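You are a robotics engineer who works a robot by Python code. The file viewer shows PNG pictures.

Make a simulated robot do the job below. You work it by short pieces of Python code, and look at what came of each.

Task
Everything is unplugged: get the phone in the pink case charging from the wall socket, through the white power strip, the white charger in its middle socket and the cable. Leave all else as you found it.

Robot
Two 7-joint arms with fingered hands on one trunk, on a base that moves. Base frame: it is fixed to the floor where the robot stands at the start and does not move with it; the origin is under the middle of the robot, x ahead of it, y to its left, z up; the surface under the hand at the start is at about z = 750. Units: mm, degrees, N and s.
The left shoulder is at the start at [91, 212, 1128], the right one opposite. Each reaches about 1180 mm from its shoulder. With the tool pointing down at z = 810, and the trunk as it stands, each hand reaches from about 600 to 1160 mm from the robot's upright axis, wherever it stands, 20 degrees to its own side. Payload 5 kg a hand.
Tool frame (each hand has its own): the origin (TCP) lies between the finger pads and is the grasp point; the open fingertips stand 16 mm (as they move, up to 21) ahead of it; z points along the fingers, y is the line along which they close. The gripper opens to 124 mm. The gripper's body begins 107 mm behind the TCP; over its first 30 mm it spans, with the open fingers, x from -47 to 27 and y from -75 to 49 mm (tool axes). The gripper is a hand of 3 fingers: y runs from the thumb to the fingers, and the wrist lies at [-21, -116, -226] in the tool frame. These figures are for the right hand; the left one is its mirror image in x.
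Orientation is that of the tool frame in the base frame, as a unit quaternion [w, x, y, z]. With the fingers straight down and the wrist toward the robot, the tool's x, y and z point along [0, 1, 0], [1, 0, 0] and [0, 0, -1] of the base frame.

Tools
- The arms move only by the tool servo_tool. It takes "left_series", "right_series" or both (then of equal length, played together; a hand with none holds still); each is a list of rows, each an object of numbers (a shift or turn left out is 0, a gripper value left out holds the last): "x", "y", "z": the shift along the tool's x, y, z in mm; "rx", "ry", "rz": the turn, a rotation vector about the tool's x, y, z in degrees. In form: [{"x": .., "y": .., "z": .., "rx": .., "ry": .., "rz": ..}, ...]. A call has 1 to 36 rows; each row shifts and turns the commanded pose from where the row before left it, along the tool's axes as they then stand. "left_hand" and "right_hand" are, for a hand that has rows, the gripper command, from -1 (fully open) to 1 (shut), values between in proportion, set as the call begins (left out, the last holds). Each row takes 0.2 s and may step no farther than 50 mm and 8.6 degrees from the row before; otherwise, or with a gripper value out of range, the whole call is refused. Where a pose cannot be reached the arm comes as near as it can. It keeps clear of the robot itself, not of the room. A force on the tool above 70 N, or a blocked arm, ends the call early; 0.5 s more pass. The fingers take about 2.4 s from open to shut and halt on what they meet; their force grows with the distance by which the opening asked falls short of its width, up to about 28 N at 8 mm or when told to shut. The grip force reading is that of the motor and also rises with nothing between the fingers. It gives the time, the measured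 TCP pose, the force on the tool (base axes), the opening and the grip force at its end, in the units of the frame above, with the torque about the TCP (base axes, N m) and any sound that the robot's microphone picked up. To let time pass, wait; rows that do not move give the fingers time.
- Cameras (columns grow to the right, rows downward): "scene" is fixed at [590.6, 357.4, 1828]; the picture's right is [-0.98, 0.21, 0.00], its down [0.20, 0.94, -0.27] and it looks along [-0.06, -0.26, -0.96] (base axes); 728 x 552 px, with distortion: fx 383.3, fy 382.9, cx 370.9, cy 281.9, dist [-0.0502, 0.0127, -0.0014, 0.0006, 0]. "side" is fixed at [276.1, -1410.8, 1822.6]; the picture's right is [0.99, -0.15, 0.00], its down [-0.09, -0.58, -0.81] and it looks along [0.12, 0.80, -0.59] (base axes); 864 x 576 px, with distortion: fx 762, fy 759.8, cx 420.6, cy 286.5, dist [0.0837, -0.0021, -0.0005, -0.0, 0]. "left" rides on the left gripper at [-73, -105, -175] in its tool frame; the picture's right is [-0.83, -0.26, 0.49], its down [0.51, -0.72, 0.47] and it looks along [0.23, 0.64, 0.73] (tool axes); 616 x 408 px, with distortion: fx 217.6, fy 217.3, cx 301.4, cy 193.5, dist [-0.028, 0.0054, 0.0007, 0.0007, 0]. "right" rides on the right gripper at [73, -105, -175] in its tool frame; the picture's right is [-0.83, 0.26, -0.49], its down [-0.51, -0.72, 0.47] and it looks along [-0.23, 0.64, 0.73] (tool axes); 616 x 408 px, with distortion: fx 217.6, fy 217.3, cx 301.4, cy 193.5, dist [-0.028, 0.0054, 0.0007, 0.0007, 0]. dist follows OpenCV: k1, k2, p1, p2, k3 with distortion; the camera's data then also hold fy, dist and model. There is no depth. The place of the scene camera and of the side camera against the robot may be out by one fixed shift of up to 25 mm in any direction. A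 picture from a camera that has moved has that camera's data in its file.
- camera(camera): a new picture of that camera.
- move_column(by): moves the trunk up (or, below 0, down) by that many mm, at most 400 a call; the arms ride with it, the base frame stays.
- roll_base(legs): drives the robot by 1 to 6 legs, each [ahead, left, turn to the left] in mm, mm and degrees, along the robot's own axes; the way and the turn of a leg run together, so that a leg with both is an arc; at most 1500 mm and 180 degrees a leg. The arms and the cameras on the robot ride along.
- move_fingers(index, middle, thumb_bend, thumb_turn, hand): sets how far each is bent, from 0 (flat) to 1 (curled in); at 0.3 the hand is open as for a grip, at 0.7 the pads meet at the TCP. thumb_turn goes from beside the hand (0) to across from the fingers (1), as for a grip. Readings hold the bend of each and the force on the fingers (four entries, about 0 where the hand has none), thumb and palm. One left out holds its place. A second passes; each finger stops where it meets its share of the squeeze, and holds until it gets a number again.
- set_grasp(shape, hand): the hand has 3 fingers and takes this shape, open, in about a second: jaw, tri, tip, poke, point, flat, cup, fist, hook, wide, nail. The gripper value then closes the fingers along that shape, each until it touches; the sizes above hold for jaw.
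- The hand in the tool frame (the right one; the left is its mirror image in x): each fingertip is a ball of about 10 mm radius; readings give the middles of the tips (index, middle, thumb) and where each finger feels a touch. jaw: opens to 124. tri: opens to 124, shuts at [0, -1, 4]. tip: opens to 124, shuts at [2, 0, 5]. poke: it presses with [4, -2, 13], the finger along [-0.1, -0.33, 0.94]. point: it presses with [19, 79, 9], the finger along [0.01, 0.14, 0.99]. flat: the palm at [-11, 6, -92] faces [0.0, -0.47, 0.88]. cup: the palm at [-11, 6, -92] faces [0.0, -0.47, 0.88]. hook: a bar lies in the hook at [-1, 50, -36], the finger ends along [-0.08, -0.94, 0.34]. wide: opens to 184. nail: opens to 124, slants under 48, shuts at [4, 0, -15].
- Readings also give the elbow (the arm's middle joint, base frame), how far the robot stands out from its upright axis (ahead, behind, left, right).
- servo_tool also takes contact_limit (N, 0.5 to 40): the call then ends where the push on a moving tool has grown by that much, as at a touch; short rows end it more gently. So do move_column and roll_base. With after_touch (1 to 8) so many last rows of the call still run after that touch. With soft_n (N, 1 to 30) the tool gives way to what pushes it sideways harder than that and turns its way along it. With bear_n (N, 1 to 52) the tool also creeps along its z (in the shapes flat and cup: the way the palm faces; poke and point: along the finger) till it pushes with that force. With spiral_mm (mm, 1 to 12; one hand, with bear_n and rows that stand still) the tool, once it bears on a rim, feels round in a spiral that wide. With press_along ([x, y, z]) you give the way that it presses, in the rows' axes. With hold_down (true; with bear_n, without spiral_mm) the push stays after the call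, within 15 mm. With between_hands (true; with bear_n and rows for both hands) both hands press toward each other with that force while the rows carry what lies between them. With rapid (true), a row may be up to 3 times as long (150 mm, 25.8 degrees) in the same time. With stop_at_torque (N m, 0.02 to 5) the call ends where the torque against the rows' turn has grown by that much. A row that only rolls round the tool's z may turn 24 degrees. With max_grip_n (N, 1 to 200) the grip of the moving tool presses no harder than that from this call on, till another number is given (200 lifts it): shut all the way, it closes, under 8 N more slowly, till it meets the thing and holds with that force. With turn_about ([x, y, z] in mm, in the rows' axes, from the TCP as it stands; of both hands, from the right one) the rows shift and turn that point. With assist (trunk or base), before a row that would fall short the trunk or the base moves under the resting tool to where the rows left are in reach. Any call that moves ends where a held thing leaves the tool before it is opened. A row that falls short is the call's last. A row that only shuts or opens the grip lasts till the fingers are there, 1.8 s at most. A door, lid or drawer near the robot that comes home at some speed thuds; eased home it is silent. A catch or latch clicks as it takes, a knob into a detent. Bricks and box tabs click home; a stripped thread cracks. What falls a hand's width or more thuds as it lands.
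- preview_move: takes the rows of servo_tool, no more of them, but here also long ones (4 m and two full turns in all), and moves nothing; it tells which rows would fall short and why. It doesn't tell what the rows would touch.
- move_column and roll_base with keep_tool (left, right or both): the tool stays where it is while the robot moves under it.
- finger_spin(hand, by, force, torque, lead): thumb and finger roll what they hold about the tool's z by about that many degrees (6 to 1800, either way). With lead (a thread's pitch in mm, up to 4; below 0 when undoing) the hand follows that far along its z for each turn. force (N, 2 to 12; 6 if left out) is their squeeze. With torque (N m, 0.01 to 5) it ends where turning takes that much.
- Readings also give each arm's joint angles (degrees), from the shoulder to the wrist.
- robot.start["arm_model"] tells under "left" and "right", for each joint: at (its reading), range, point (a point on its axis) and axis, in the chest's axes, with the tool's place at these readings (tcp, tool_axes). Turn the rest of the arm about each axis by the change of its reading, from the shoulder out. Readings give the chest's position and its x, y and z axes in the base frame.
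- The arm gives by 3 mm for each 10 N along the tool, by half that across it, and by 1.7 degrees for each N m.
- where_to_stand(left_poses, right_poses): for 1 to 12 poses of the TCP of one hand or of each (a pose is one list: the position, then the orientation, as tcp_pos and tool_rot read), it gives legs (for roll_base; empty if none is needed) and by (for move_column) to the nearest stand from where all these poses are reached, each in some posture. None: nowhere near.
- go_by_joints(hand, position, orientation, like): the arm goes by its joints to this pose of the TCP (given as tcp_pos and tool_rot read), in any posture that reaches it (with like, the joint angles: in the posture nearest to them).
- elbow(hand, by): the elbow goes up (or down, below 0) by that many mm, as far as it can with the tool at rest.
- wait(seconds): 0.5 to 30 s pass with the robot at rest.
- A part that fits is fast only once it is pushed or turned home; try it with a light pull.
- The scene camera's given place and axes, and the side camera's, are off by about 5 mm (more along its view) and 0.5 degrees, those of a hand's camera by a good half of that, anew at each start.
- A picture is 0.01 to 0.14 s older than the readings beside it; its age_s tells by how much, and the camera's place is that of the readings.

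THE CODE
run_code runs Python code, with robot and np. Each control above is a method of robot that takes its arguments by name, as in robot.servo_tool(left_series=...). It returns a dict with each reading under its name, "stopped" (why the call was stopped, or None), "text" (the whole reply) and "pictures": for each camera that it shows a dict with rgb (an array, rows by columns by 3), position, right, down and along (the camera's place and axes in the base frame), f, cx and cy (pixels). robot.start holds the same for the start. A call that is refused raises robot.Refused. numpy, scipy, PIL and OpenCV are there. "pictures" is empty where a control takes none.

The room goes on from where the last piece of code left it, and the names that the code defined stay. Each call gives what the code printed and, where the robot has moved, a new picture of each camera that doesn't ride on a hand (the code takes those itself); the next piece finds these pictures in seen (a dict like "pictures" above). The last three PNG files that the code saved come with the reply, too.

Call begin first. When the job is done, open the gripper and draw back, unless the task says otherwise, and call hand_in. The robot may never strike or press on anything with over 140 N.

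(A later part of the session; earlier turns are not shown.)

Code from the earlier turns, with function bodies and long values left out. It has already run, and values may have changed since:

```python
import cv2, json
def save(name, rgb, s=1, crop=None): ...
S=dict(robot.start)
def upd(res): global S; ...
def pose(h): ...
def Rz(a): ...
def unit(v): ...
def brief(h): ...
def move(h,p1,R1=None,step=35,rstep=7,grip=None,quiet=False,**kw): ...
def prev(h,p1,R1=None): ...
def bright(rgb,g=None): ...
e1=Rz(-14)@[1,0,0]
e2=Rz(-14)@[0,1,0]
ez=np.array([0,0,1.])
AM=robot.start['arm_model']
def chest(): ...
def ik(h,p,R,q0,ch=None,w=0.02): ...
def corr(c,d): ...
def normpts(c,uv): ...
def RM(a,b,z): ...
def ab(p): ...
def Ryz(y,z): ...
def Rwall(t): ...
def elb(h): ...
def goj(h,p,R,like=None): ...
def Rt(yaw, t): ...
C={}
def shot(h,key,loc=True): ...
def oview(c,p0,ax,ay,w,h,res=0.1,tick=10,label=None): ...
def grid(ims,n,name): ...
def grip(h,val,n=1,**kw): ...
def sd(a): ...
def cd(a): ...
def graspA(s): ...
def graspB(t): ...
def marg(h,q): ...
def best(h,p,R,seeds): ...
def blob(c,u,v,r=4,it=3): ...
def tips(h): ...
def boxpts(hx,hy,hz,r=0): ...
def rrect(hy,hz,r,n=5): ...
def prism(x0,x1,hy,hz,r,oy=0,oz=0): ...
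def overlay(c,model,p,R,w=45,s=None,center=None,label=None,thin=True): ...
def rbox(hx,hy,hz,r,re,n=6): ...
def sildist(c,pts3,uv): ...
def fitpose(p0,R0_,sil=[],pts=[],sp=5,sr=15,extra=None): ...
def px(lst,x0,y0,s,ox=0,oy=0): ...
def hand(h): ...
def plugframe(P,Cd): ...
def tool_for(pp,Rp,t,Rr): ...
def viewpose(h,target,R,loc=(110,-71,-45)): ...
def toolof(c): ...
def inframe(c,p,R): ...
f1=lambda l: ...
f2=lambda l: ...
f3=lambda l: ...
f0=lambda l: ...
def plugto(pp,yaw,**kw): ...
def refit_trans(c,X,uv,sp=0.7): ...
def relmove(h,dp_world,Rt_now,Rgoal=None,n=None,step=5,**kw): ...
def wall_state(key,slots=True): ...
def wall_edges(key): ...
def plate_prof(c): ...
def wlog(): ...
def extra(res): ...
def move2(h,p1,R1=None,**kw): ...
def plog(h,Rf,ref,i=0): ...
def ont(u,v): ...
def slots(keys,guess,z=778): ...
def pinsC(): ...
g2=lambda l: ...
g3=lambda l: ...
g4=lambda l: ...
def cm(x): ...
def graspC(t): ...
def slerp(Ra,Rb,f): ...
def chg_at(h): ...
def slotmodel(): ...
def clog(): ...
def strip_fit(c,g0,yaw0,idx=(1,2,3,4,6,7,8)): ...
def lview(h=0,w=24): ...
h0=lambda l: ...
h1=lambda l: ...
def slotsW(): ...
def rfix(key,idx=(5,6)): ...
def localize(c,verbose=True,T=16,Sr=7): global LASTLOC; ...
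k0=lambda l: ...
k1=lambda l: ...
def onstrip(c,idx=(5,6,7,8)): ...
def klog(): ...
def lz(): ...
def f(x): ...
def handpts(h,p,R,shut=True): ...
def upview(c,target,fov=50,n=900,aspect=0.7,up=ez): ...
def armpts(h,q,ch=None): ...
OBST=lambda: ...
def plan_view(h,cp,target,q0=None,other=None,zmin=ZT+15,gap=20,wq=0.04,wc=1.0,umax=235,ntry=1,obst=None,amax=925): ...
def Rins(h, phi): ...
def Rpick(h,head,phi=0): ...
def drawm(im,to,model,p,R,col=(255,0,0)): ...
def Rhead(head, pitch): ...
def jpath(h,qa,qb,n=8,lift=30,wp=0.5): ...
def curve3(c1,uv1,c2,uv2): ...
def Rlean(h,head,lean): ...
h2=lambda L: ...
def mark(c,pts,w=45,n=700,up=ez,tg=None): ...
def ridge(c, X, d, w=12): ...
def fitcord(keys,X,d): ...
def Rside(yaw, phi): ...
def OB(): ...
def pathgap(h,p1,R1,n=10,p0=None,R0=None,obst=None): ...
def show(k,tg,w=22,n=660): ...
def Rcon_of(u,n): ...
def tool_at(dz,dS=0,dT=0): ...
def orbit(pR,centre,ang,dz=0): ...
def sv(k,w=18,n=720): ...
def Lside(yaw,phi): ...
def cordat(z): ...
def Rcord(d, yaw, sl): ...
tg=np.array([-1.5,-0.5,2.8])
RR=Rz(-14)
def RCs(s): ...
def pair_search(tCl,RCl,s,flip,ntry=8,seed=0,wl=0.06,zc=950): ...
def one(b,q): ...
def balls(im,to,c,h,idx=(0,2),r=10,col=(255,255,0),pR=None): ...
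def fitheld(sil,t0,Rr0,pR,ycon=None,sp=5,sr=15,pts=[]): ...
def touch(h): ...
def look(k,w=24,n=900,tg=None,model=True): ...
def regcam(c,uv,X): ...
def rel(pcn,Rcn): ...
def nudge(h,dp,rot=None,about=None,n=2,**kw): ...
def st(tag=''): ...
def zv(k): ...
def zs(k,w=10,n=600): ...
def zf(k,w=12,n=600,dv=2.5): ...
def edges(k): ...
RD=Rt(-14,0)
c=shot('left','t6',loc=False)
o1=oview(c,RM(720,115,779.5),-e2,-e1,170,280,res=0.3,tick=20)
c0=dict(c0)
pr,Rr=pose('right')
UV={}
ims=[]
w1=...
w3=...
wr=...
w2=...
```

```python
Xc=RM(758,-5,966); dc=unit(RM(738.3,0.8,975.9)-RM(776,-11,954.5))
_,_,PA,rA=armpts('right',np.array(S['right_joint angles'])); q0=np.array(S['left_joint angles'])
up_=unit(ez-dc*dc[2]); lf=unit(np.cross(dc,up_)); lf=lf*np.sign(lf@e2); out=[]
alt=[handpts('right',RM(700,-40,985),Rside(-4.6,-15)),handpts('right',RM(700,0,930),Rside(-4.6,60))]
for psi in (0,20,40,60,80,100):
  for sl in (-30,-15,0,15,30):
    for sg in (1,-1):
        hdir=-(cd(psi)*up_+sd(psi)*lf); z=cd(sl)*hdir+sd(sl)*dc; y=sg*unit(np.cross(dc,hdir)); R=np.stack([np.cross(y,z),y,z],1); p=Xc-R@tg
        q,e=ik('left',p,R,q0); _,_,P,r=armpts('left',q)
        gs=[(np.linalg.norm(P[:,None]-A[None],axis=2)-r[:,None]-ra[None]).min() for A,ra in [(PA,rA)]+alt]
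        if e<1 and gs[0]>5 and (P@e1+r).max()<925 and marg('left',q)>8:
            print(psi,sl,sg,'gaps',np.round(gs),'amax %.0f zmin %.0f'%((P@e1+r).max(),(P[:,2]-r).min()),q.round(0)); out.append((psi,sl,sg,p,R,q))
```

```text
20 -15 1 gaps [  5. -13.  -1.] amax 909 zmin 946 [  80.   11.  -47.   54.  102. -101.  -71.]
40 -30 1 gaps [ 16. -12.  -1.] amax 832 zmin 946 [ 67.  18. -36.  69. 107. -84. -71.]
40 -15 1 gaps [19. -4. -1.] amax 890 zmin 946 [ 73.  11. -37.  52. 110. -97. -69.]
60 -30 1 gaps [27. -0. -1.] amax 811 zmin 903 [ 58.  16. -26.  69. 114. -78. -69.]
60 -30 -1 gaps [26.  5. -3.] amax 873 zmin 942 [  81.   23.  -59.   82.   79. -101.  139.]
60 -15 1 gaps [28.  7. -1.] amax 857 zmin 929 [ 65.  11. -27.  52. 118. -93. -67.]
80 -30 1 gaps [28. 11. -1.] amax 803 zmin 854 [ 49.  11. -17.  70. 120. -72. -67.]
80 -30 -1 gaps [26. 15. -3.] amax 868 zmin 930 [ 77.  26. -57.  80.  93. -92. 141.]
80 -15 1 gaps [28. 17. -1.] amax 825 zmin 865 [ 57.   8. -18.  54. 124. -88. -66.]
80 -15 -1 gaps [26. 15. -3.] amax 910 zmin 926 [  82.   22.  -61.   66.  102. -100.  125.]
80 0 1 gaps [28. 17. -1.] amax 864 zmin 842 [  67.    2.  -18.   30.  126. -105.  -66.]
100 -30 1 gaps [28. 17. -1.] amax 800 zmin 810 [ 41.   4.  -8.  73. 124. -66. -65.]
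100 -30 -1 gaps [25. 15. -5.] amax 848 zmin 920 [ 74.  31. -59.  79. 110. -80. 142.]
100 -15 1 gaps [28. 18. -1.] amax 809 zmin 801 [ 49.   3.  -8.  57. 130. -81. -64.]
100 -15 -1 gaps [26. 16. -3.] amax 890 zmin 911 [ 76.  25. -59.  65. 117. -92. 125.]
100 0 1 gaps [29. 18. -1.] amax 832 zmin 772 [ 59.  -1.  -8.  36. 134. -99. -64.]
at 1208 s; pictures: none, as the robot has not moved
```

```python
import inspect
upd(robot.wait(seconds=0.5)); brief('left'); brief('right')
cl=shot('left','n1l',loc=False); cr=shot('right','n1r',loc=False)
save('a.png',cl['rgb'],2); save('b.png',cr['rgb'],2)
for o in out: print(o[0],o[1],o[2],ab(o[3]).round(0),np.round(o[5]))
print(ab(Xc),RR.T@dc,tg)
```

```text
left t 1211.5 p [765.1 -66.5 901.7] y [ 0.97 -0.24  0.01] z [-0.22 -0.91 -0.34] F [0.6, 0.0, 0.2] w 7.6 g 0.0 J [48.5, 31.4, -30.4, 79.1, 106.1, -48.9, 5.4] el [278.3, 296.4, 964.0] stop None
right t 1211.5 p [ 677.8 -221.6  986. ] y [ 0.95 -0.32 -0.  ] z [ 0.18  0.54 -0.82] F [-0.5, 0.5, -0.8] w 0.8 g 8.8 J [55.5, 44.5, -47.1, 123.7, 27.1, -70.4, 91.4] el [284.4, -677.0, 1035.7] stop None
20 -15 1 [760.  -5. 968.] [  80.   11.  -47.   54.  102. -101.  -71.]
40 -30 1 [760.  -4. 968.] [ 67.  18. -36.  69. 107. -84. -71.]
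40 -15 1 [760.  -4. 968.] [ 73.  11. -37.  52. 110. -97. -69.]
60 -30 1 [760.  -3. 968.] [ 58.  16. -26.  69. 114. -78. -69.]
60 -30 -1 [756.  -3. 968.] [  81.   23.  -59.   82.   79. -101.  139.]
60 -15 1 [760.  -3. 967.] [ 65.  11. -27.  52. 118. -93. -67.]
80 -30 1 [759.  -2. 967.] [ 49.  11. -17.  70. 120. -72. -67.]
80 -30 -1 [756.  -3. 967.] [ 77.  26. -57.  80.  93. -92. 141.]
80 -15 1 [760.  -3. 967.] [ 57.   8. -18.  54. 124. -88. -66.]
80 -15 -1 [757.  -2. 967.] [  82.   22.  -61.   66.  102. -100.  125.]
80 0 1 [761.  -3. 966.] [  67.    2.  -18.   30.  126. -105.  -66.]
100 -30 1 [759.  -2. 966.] [ 41.   4.  -8.  73. 124. -66. -65.]
100 -30 -1 [756.  -3. 967.] [ 74.  31. -59.  79. 110. -80. 142.]
100 -15 1 [760.  -2. 966.] [ 49.   3.  -8.  57. 130. -81. -64.]
100 -15 -1 [756.  -2. 966.] [ 76.  25. -59.  65. 117. -92. 125.]
100 0 1 [760.  -3. 965.] [ 59.  -1.  -8.  36. 134. -99. -64.]
[758.  -5. 966.] [-0.84  0.26  0.48] [-1.5 -0.5  2.8]
at 1212 s; pictures: scene, side, a.png, b.png
```

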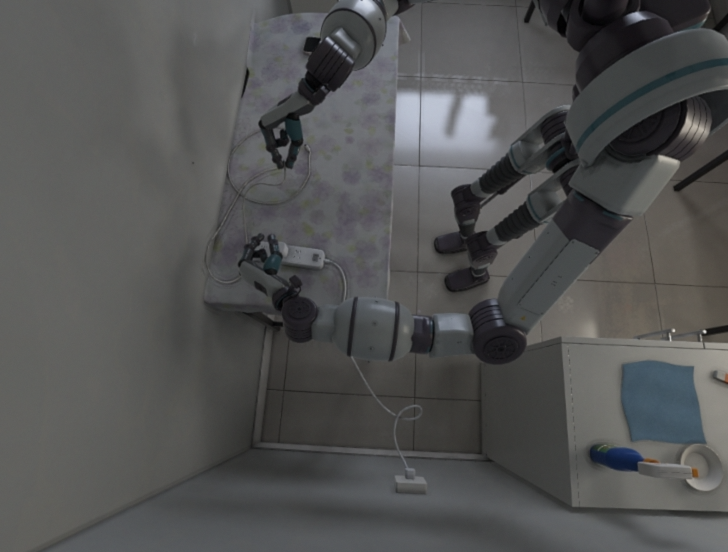

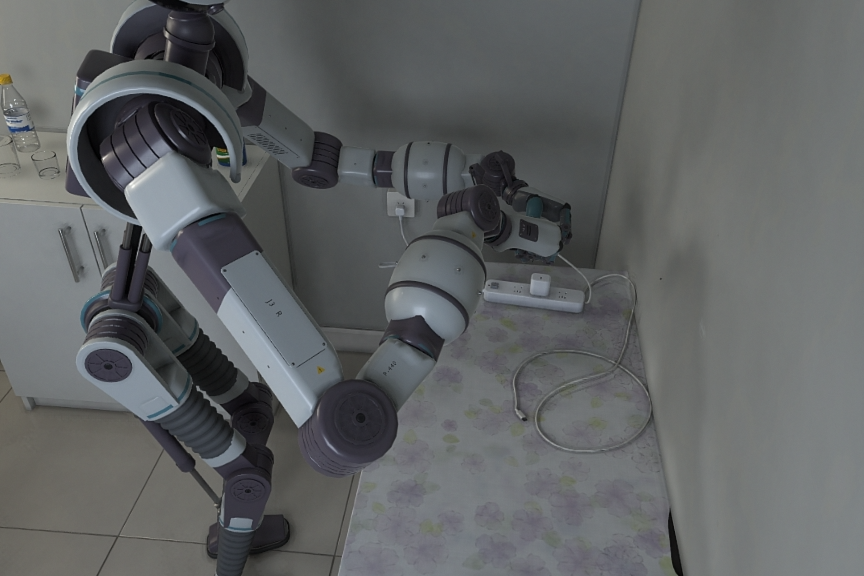

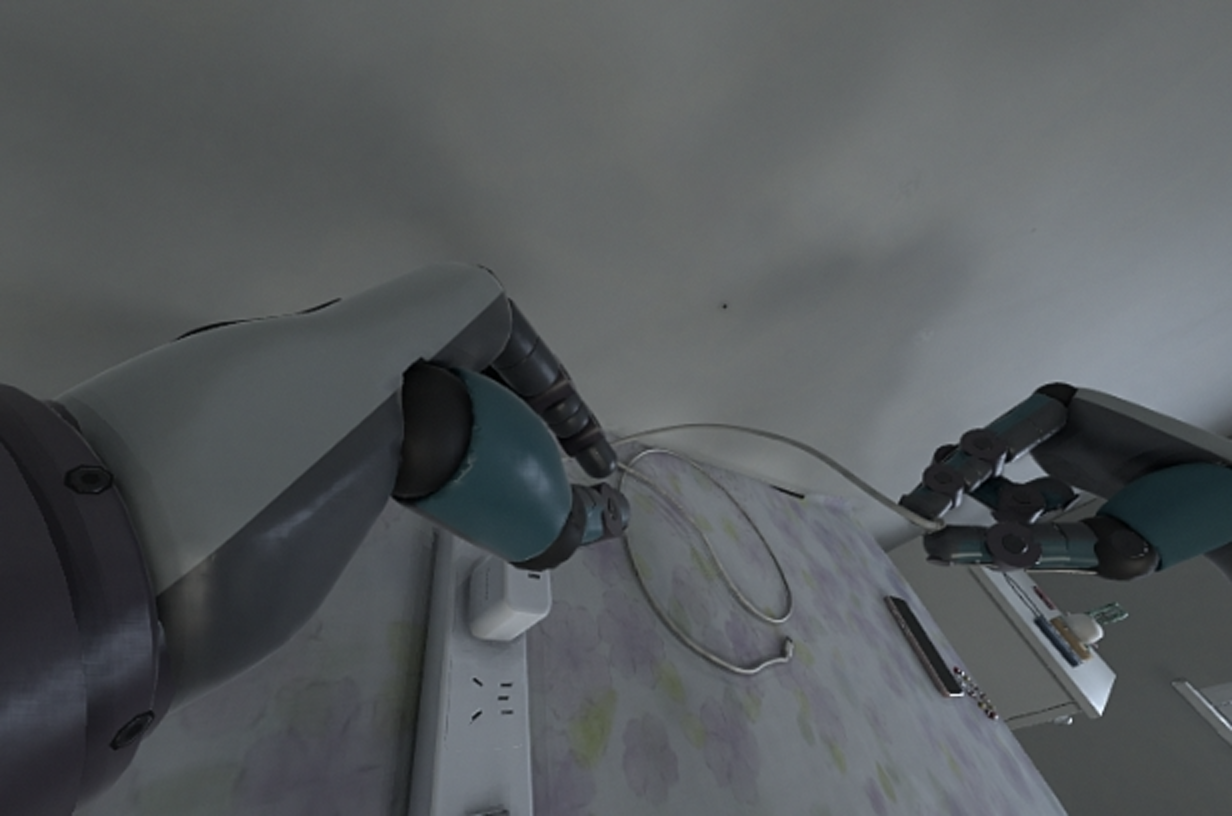

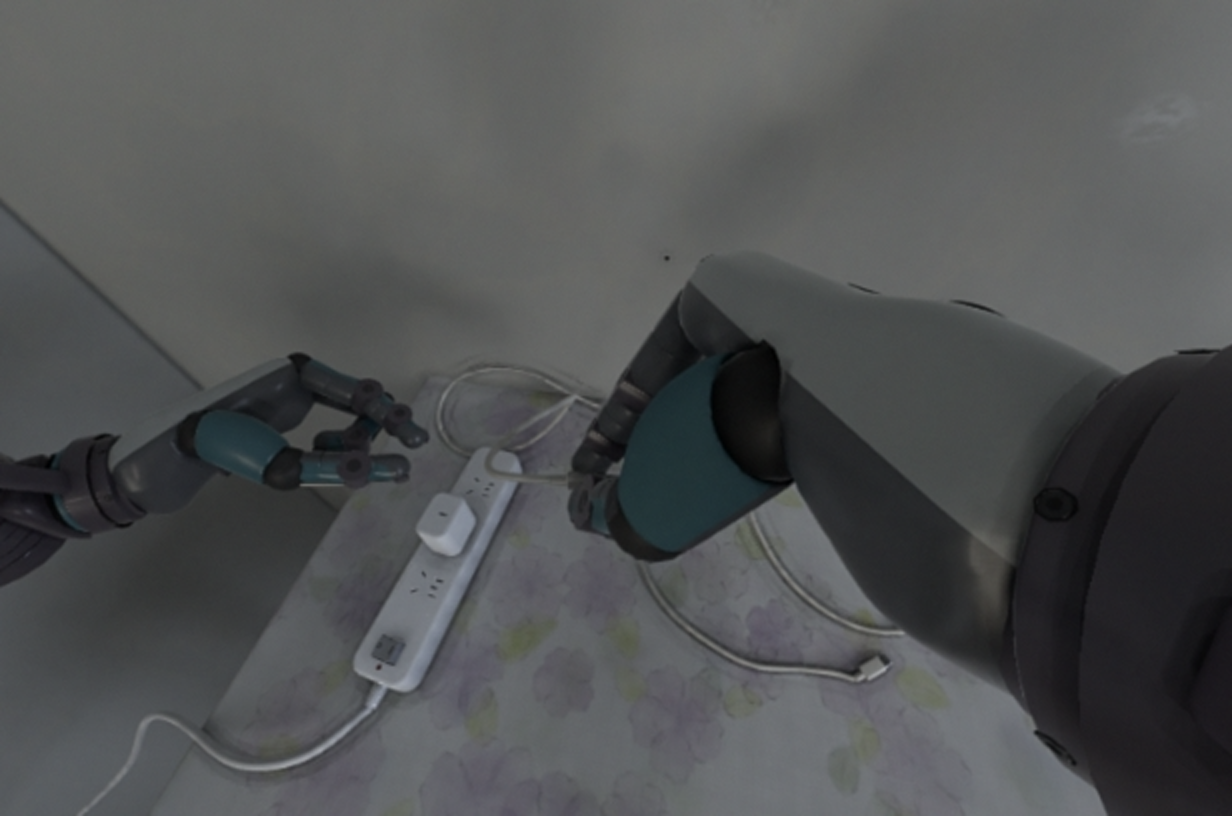

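```python
print(len(C)); print(list(C.keys()))
print(S['text'])
```

```text
261
['L1', 'L2', 'L3', 'L4', 'L5', 'L6', 'L7', 'R1', 'R2', 'R3', 'R4', 'R5', 'R6', 'R7', 'R8', 'R9', 'R10', 'R11', 'W1', 'W2', 'W3', 'W4', 'W5', 'W6', 'A1', 'A2', 'A3', 'A4', 'H1', 'H2', 'H3', 'H4', 'H5', 'H6', 'H7', 'H8', 'H9', 'H10', 'H11', 'H12', 'H13', 'H14', 'H15', 'H16', 'H17', 'H18', 'W7', 'W8', 'W9', 'W10', 'tmp', 'W11', 'W12', 'W13', 'W14', 'W15', 'W16', 'W17', 'W18', 'W19', 'S1', 'S2', 'S3', 'G1', 'G2', 'G3', 'G4', 'G5', 'G6', 'G7', 'G8', 'G9', 'G10', 'G11', 'G12', 'G13', 'G14', 'G15', 'G16', 'G17', 'G18', 'G19', 'G20', 'G21', 'G22', 'G23', 'G24', 'G25', 'G26', 'G27', 'G28', 'G29', 'Lk1', 'Q1', 'Q2', 'Q3', 'Q4', 'Q5', 'Q6', 'G0', 'N0.6', 'N0.8', 'N1.0', 'U0', 'U1', 'U2', 'V1', 'V2', 'U3', 'P1', 'P2', 'P3', 'P4', 'P5', 'P6', 'P7', 'P8', 'P9', 'P10', 'P11', 'P12', 'X1', 'X2', 'X3', 'X4', 'Y1', 'Y2', 'Y3', 'Y4', 'Y5', 'Y6', 'Y7', 'Y8', 'Y9', 'Z1', 'Z2', 'Z3', 'Z4', 'Z5', 'Z6', 'Z7', 'Z8', 'Z9', 'Z10', 'Z11', 'Z12', 'K1', 'K2', 'K2l', 'K3', 'K4', 'K5', 'K6', 'K7', 'K8', 'K9', 'K10', 'K10l', 'K11', 'K12', 'K12l', 'K13', 'K14', 'I1', 'I2', 'I3', 'I4', 'I5', 'n0r', 'n0l', 'p1', 'p2', 'p3', 'p4', 'p5', 'p6', 'p6r', 'p7', 'p8', 'p9', 'p9r', 'q1', 'q1r', 'q2', 'q3', 'q3r', 'q4', 'q4r', 'q5', 'q5r', 'q6', 'q6r', 'q7', 'q7r', 'q8', 'q8r', 'q9', 'q9r', 'q10', 'q11', 'q11r', 'r1', 'r1r', 'r2r', 'r3', 'r4', 'r5', 'r6', 'r6r', 'r7', 'r8', 'r9', 'r10', 'r11', 'r12', 'r13', 'r14', 'r15', 'r16', 'r17', 'r18', 'r19_0', 'r19_1', 'r19_2', 's0', 's1', 's2', 's3', 's4', 's5', 's6', 's7', 's8', 's9', 's10', 's11', 's12', 's13', 's14', 's15', 's16', 's17', 's18_0', 's18_1', 's18_2', 's18_3', 's18r', 's19', 't1r', 't1', 't2', 't3', 't4', 't5', 't6', 'u1', 'u2', 'u3', 'u1r', 'n1l', 'n1r']
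clock: 1211.5
left_tcp_pos: [765.1, -66.5, 901.7]
left_tool_rot: [0.356, 0.645, 0.505, -0.449]
left_ft_force: [0.6, 0.0, 0.2]
left_mean force: [-0.27, 0.17, -0.48]
left_moment: [-0.01, 0.02, 0.0]
left_width: 7.6
left_gripper_force: 0.0
left_shape: tip
left_bend: [0.67, 0.93, 0.68, 1.0]
left_finger forces: [0.0, 0.1, 0.0, 0.0, 0.0, 0.1]
left_fingertips: [[-2.3, 12.5, 4.9], [13.1, -4.4, -57.3], [0.0, -14.1, 4.1]]
left_joint angles: [48.5, 31.4, -30.4, 79.1, 106.1, -48.9, 5.4]
left_elbow: [278.3, 296.4, 964.0]
right_tcp_pos: [677.8, -221.6, 986.0]
right_tool_rot: [-0.175, 0.775, 0.555, 0.244]
right_ft_force: [-0.5, 0.5, -0.8]
right_mean force: [0.1, -0.19, -0.17]
right_moment: [0.04, 0.0, -0.02]
right_width: 0.8
right_gripper_force: 8.8
right_shape: tip
right_bend: [0.7, 1.0, 0.67, 1.0]
right_finger forces: [9.0, 0.0, 0.1, 0.1, 9.0, 0.1]
right_fingertips: [[3.6, 6.1, 5.1], [-13.2, -3.2, -70.7], [-2.0, -14.6, 3.0]]
right_touch: [[1.9, -1.1, 3.5], -, [0.3, -5.5, 3.5]]
right_joint angles: [55.5, 44.5, -47.1, 123.7, 27.1, -70.4, 91.4]
right_elbow: [284.4, -677.0, 1035.7]
trunk travel left (down, up): [-501.0, 62.0]
robot x, y, heading: [-0.4, -147.0, -0.1]
stands out: [843.0, 260.0, 538.0, 621.0]
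chest position: [29.9, -148.9, 1322.6]
chest axes: [[0.9439, 0.0, -0.3301], [0.0, 1.0, 0.0], [0.3301, 0.0, 0.9439]]
at 1212 s; pictures: none, as the robot has not moved
```

```python
ims=[]
for k in ['N0.6','N0.8','N1.0','P4','P6','P8','P9','P10','P11','P12','X1','X2']:
    im=bright(C[k]['rgb']).copy(); cv2.putText(im,k,(10,25),0,0.8,(255,255,0),2); ims.append(im)
grid(ims,3,'a.png')
```

```text
at 1212 s; pictures: a.png
```

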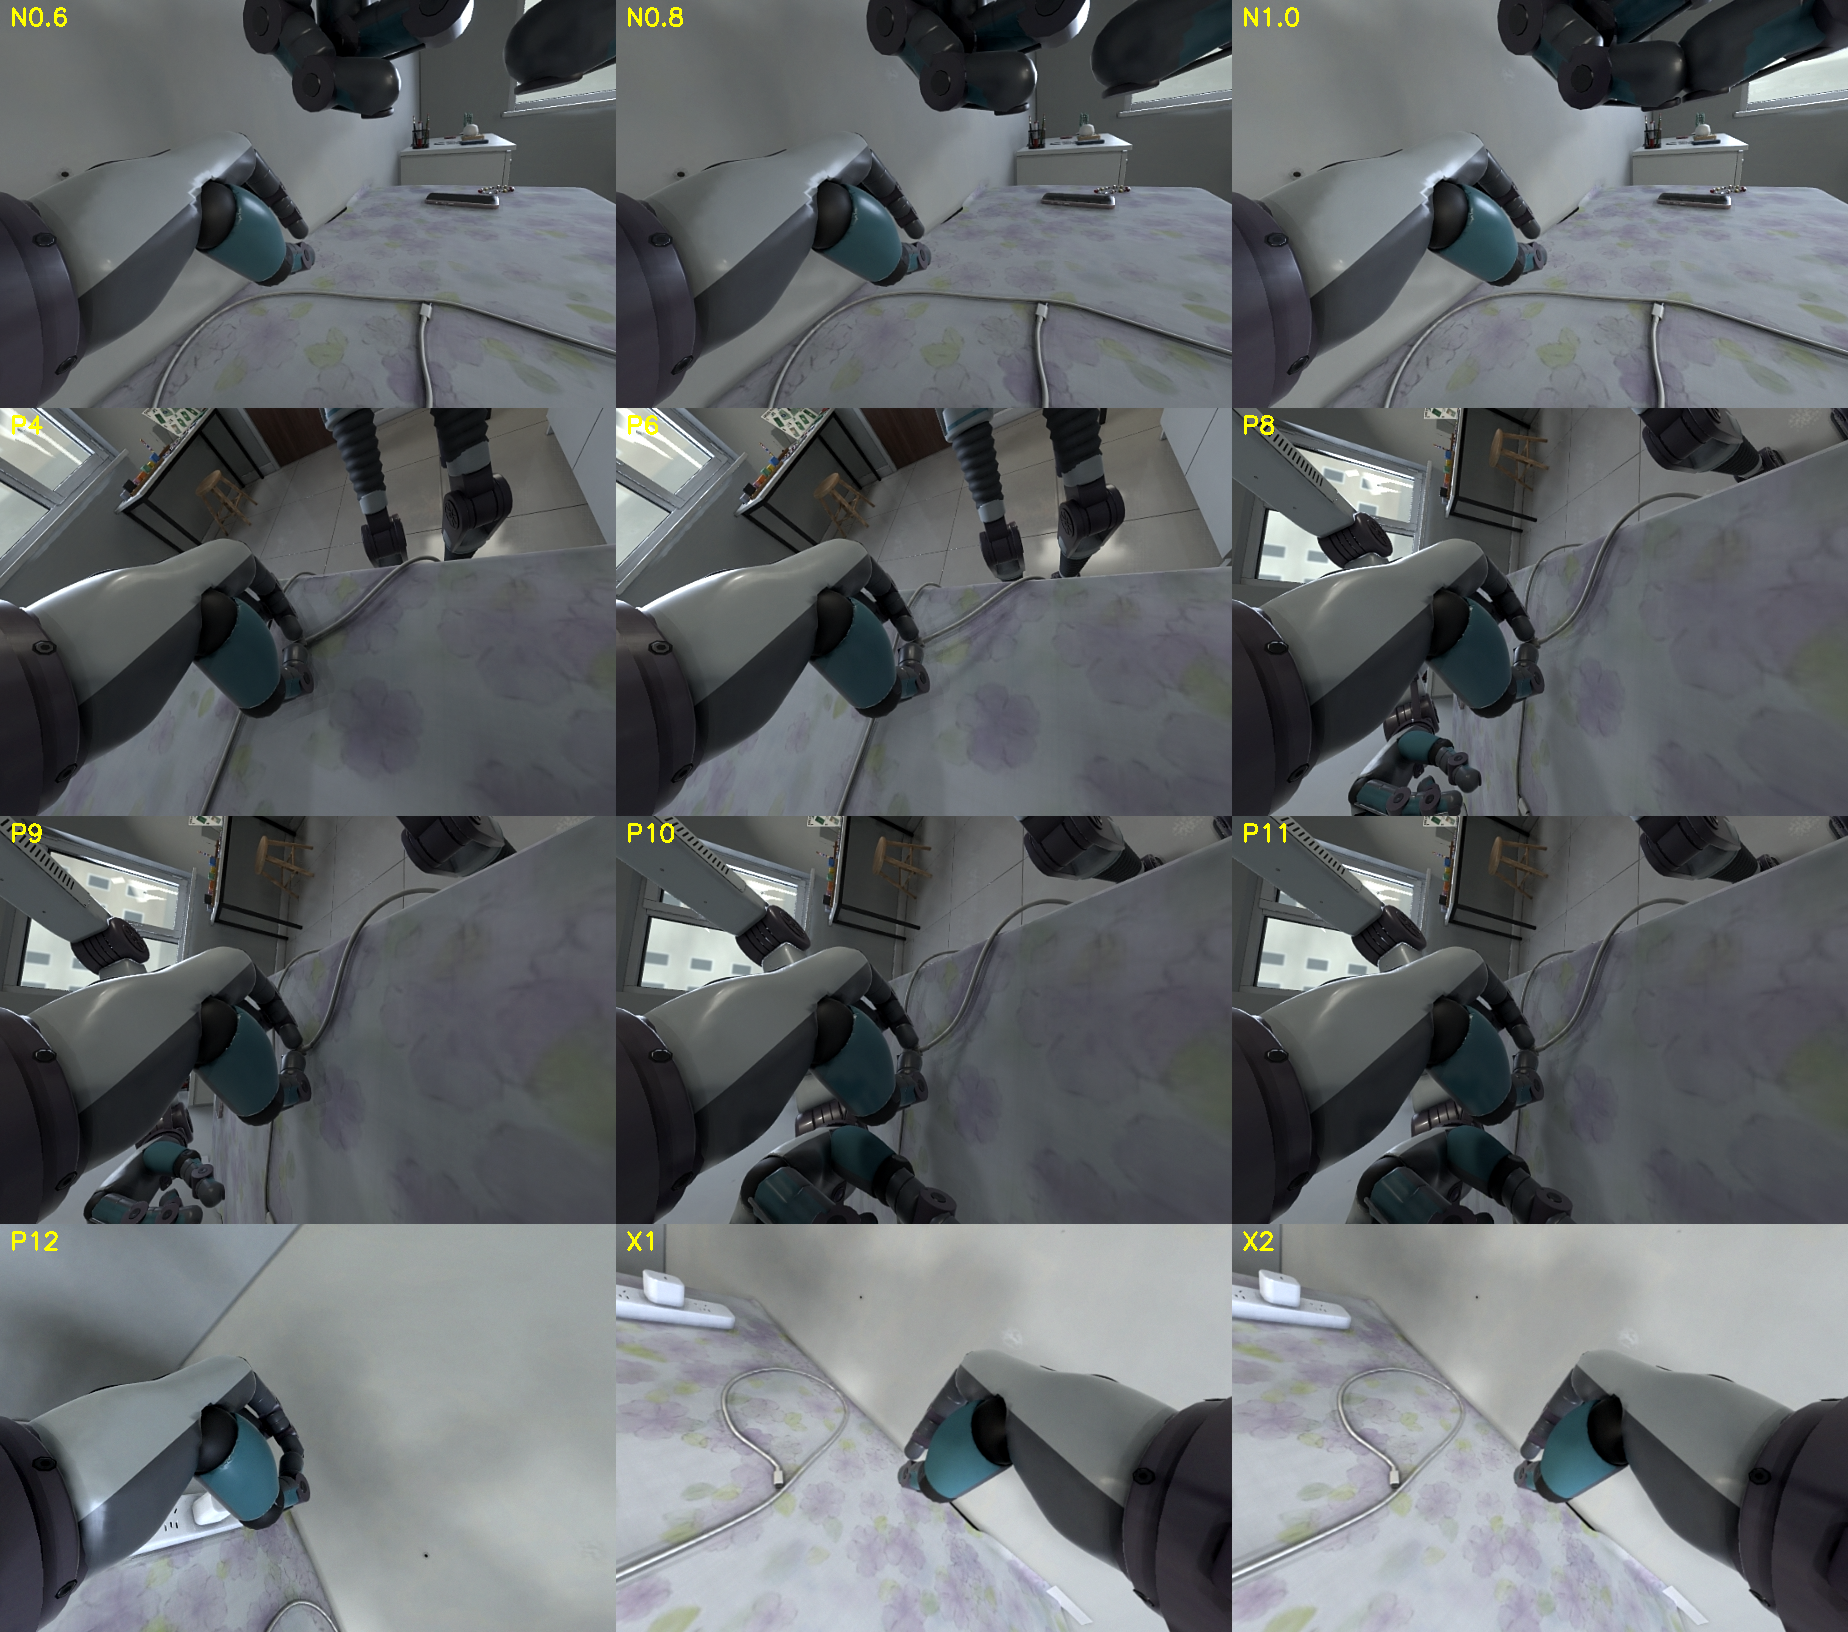

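```python
ims=[]
for k in ['Y1','Y2','Y3','Y4','Y5','Y6','Y7','Y8','Y9','Z1','Z2','Z3']:
    im=bright(C[k]['rgb']).copy(); cv2.putText(im,k,(10,25),0,0.8,(255,255,0),2); ims.append(im)
grid(ims,3,'a.png')
ims=[cv2.resize((255*(C[k]['rgb'][0:150,260:616]/255.)**0.55).astype(np.uint8),None,fx=3,fy=3,interpolation=cv2.INTER_CUBIC) for k in ['N0.8','N1.0']]
grid(ims,1,'b.png')
```

```text
at 1212 s; pictures: a.png, b.png
```

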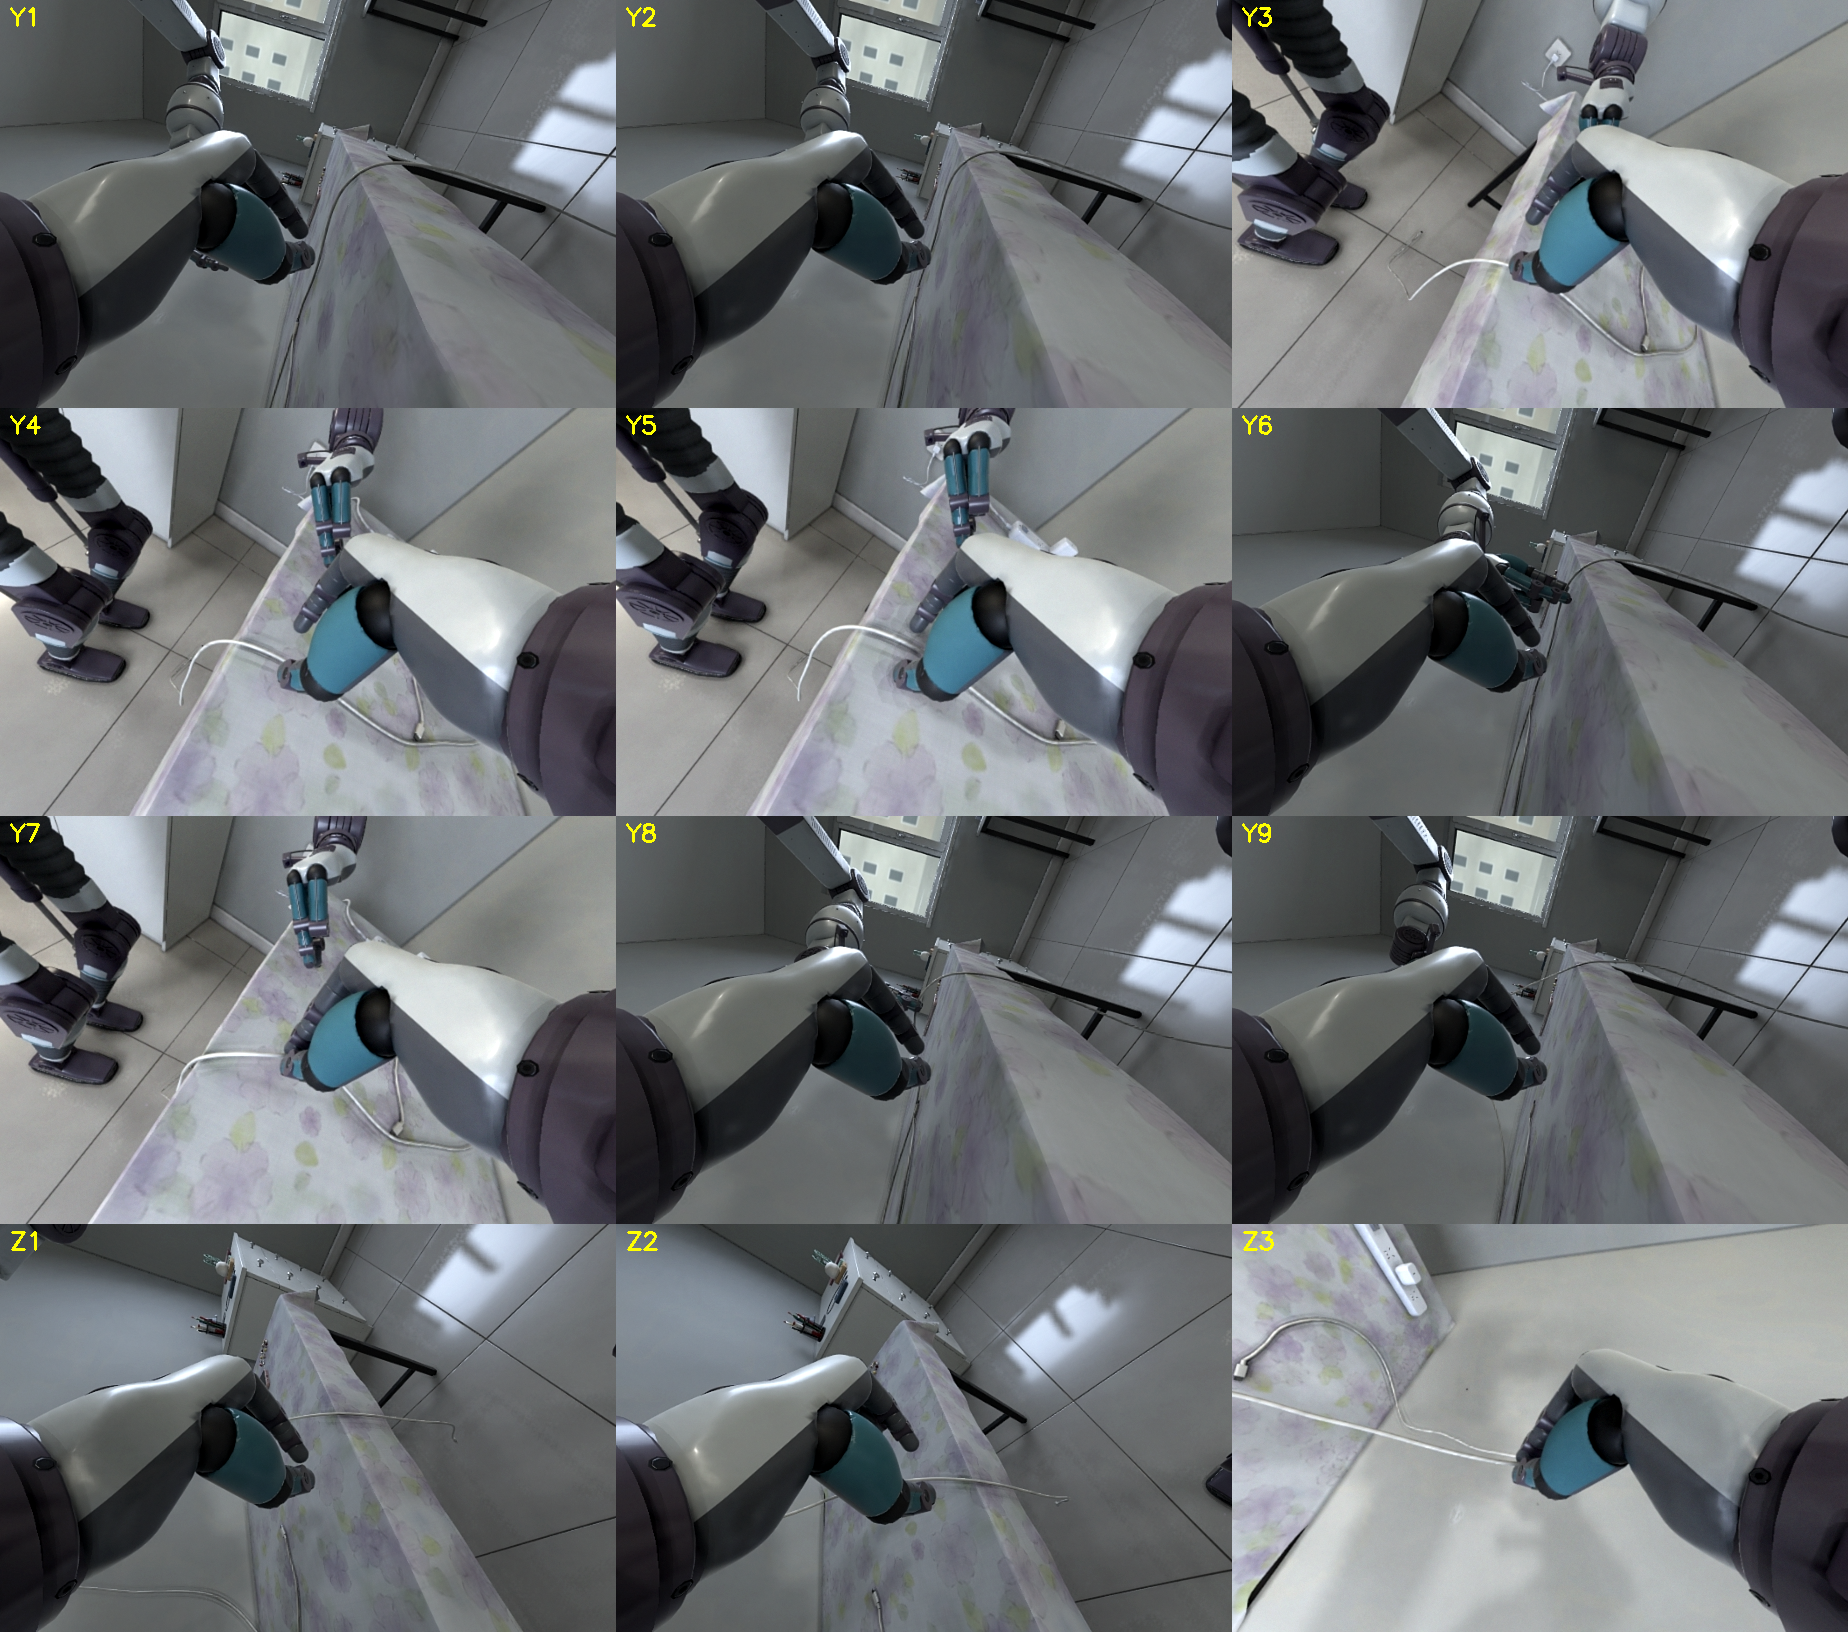

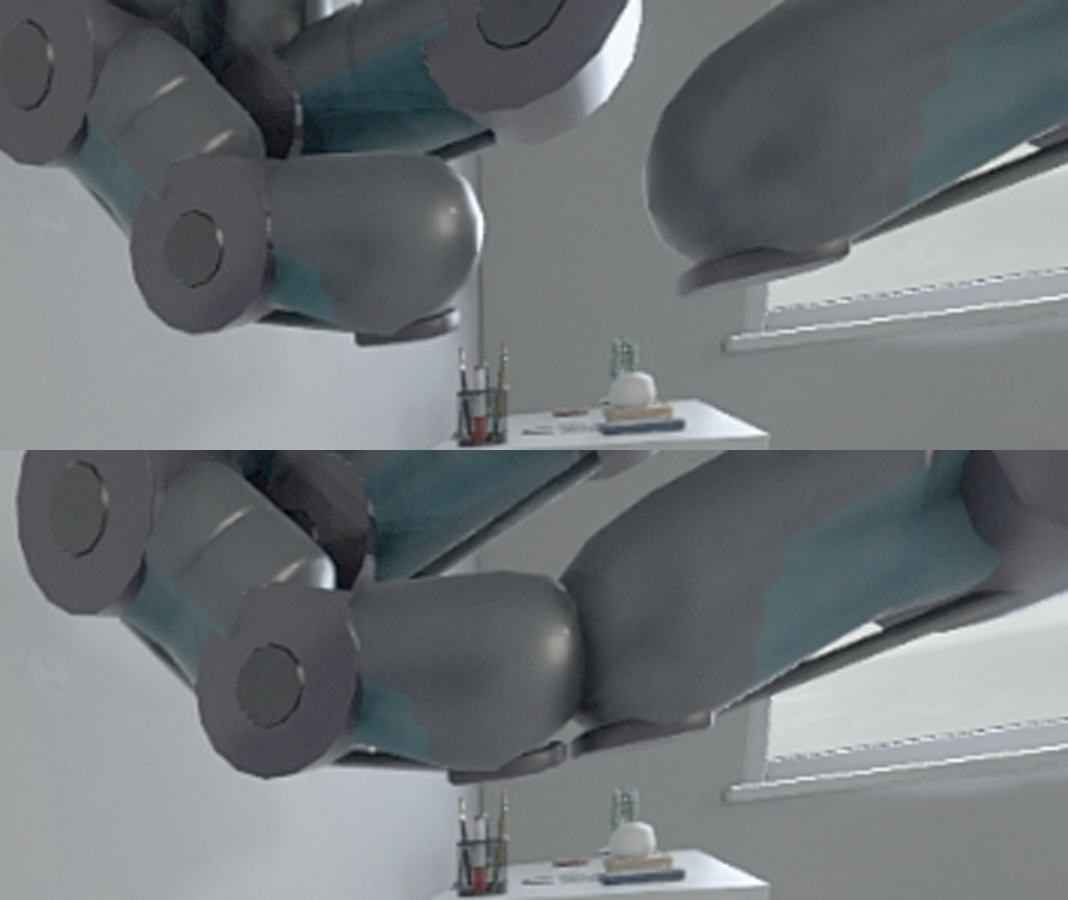

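```python
print(AM['left']['range'])
def chs(dx=0,dy=0,dz=0):
    c_=chest(); return (c_[0]+np.array([dx,dy,dz]),)+tuple(c_[1:])
def iks(h,p,R,ch=None,n=12,seed=0):
    lo,hi=np.array(AM[h]['range']).T; rng=np.random.default_rng(seed); o=[]
    for i in range(n):
        q0=np.array(S[h+'_joint angles']) if i==0 else np.array([45,30,-20,80,0,0,0])+rng.normal(size=7)*[15,15,20,20,80,50,80]
        q,e=ik(h,p,R,q0,ch)
        if e<2: o.append((np.minimum(q-lo,hi-q).min(),q))
    o.sort(key=lambda a:-a[0]); return o
port=RM(748,105,821.9); SU=Rz(-6)@e1; SV=Rz(-6)@e2
RI=np.stack([-ez,SV,SU],1); print(np.linalg.det(RI))
for dy in (0,-150,-300):
    ch=chs(dy=dy)
    o=iks('left',port+21*ez+8*SU,RI,ch); print('ins',dy,[(round(m),q.round(0)) for m,q in o[:3]])
    if o: print('  elbow',ab(armpts('left',o[0][1],ch)[2][-1]).round(0))
    for hd in (180,225,270):
        o=iks('left',RM(620,-50,755),Rpick('left',hd),ch); print('  pick',hd,[(round(m),q.round(0)) for m,q in o[:2]])
```

```text
[[-66.0, 170.0], [-23.0, 147.0], [-147.0, 147.0], [2.0, 144.0], [-164.0, 164.0], [-115.0, 115.0], [-172.0, 172.0]]
0.9999999999999996
ins 0 [(44, array([ 42.,  24., -60.,  91., 119.,  71.,   7.])), (26, array([ 22.,   3., -25.,  91.,  97.,  42.,  -3.])), (19, array([ 20.,  -4., -18.,  91.,  90.,  35.,  -4.]))]
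  elbow [174. 277. 906.]
  pick 180 [(0, array([  27.,  -23.,  -23.,   90.,  -57., -107.,   86.])), (0, array([ 27., -23., -23.,  90., 123., 107., -94.]))]
  pick 225 [(17, array([  96.,    4., -115.,   76.,  -87.,   98.,   16.]))]
  pick 270 [(30, array([  97.,    7., -116.,   71.,  -64.,   85.,   44.])), (23, array([  91.,   10., -105.,   71.,  -74.,   92.,   47.]))]
ins -150 [(46, array([ 33.,  34., -47.,  95., 118.,  59.,  11.])), (36, array([ 19.,  13., -17.,  95., 104.,  34.,  -2.])), (30, array([ 18.,   7., -10.,  95., 101.,  28.,  -5.]))]
  elbow [129. 196. 923.]
  pick 180 [(0, array([  29.,   -2.,  -26.,  102.,  -38., -115.,   86.])), (0, array([  23.,  -23.,   -7.,  102.,  120.,   97., -110.]))]
  pick 225 [(15, array([  94.,   21., -111.,   89.,  -96.,  100.,   13.]))]
  pick 270 [(19, array([ 88.,  26., -99.,  81., -81.,  96.,  42.])), (13, array([  82.,   26.,  -90.,   81.,   92., -102., -137.]))]
ins -300 [(50, array([ 19.,  27., -14.,  93., 109.,  31.,   8.])), (49, array([ 18.,  26., -13.,  93., 109.,  30.,   8.])), (45, array([ 32.,  47., -45.,  93., 119.,  53.,  23.]))]
  elbow [ 82.  -5. 887.]
  pick 180 [(14, array([  24.,   -5.,   -4.,  108.,  -42., -101.,   67.])), (13, array([  24.,   -4.,   -5.,  108.,  139.,  102., -112.]))]
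  pick 225 [(12, array([  90.,   38., -104.,   95., -107.,  103.,    4.])), (0, array([ 36., -23.,  15.,  95., 115., 110., -87.]))]
  pick 270 [(14, array([ 84.,  39., -93.,  85., -88., 101.,  33.])), (9, array([  78.,   39.,  -83.,   85.,   86., -106., -147.]))]
at 1212 s; pictures: none, as the robot has not moved
```

```python
o=[o for o in out if o[:3]==(60,-30,1)][0]; pg,Rg,qg=o[3:6]
print(RR.T@Rg)
pre=pg-50*Rg[:,2]
grip('left',0.5,n=1)
pathgap('left',pre,Rg)
# distance of the hand's path from the cord
cordpts=np.array([RM(*x) for x in [(700,-26,990),(701,0,991),(707.5,5,989),(721,5,983),(738,1,976),(758,-5,966),(776,-11,954.5),(792,-11,940),(806,-9,925),(830,10,880),(850,50,830)]])
p0,R0_=pose('left')
for t in np.linspace(0,1,6):
    P_,r_=handpts('left',p0+(pre-p0)*t,slerp(R0_,Rg,t)); print(round((np.linalg.norm(P_[:,None]-cordpts[None],axis=2)-r_[:,None]).min()),end=' ')
prev('left',pre,Rg);
```

```text
[[ 0.97  0.24 -0.  ]
 [ 0.15 -0.6  -0.79]
 [-0.19  0.76 -0.62]]
path gap 52 zmin 879 amax 822 rot 78
111 94 72 51 34 25 every row is in reach
left fingertips at the last pose, as now bent (base frame): [[745.0, -167.0, 1014.0], [770.0, -102.0, 1027.0], [743.0, -133.0, 976.0]]
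at 1217 s; pictures: scene, side
```

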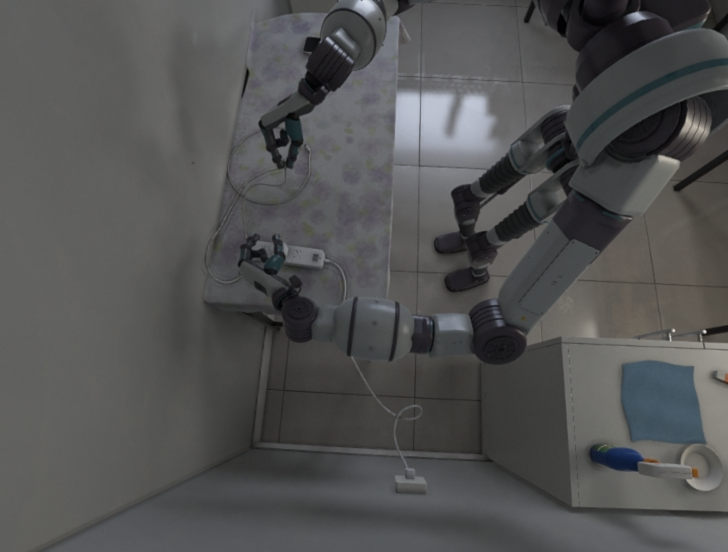

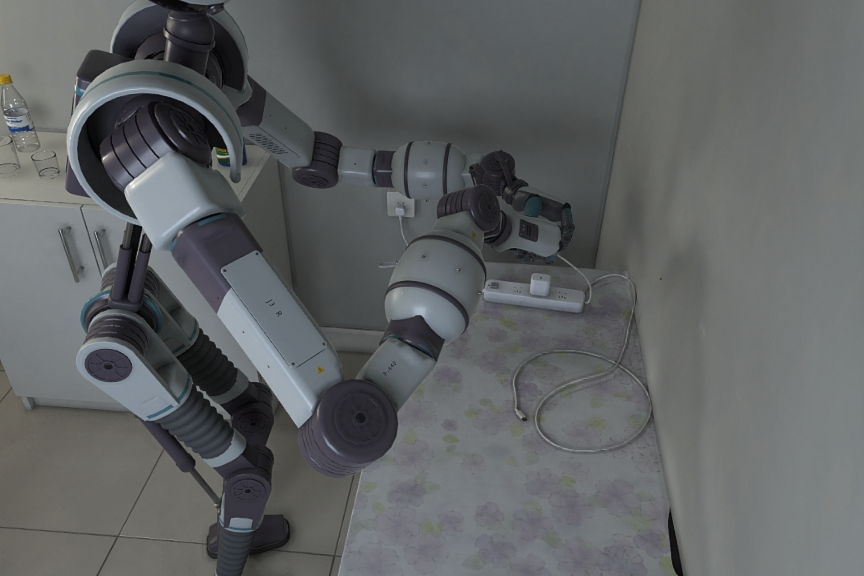

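```python
move2('left',pre,Rg)
shot('left','v1',loc=False); shot('right','v1r',loc=False)
p,R=pose('left')
grid([mark(C['v1'],[Xc,p],w=70),mark(C['v1r'],[Xc,p],w=70)],2,'a.png')
Xf=fitcord(['u1','u2','u3','v1'],Xc,dc); print(ab(Xf),R.T@(Xf-p))
```

```text
left t 1222.2 p [ 745.7 -147.7  997.7] y [ 0.09 -0.65  0.76] z [-0.19 -0.76 -0.62] F [0.1, 0.1, 0.4] w 30.3 g 0.3 J [59.8, 17.9, -24.4, 69.3, 115.2, -80.9, -66.3] el [373.7, 194.2, 984.7] stop None
   err [-0.19  0.76 -1.07]
[ 0.6  0.4  1.  -4.4  0. ] [-0.5  0.  -2.6  3.   0. ]
[756.41  -8.14 964.93] [-3.2   1.72 55.81]
at 1223 s; pictures: scene, side, a.png
```

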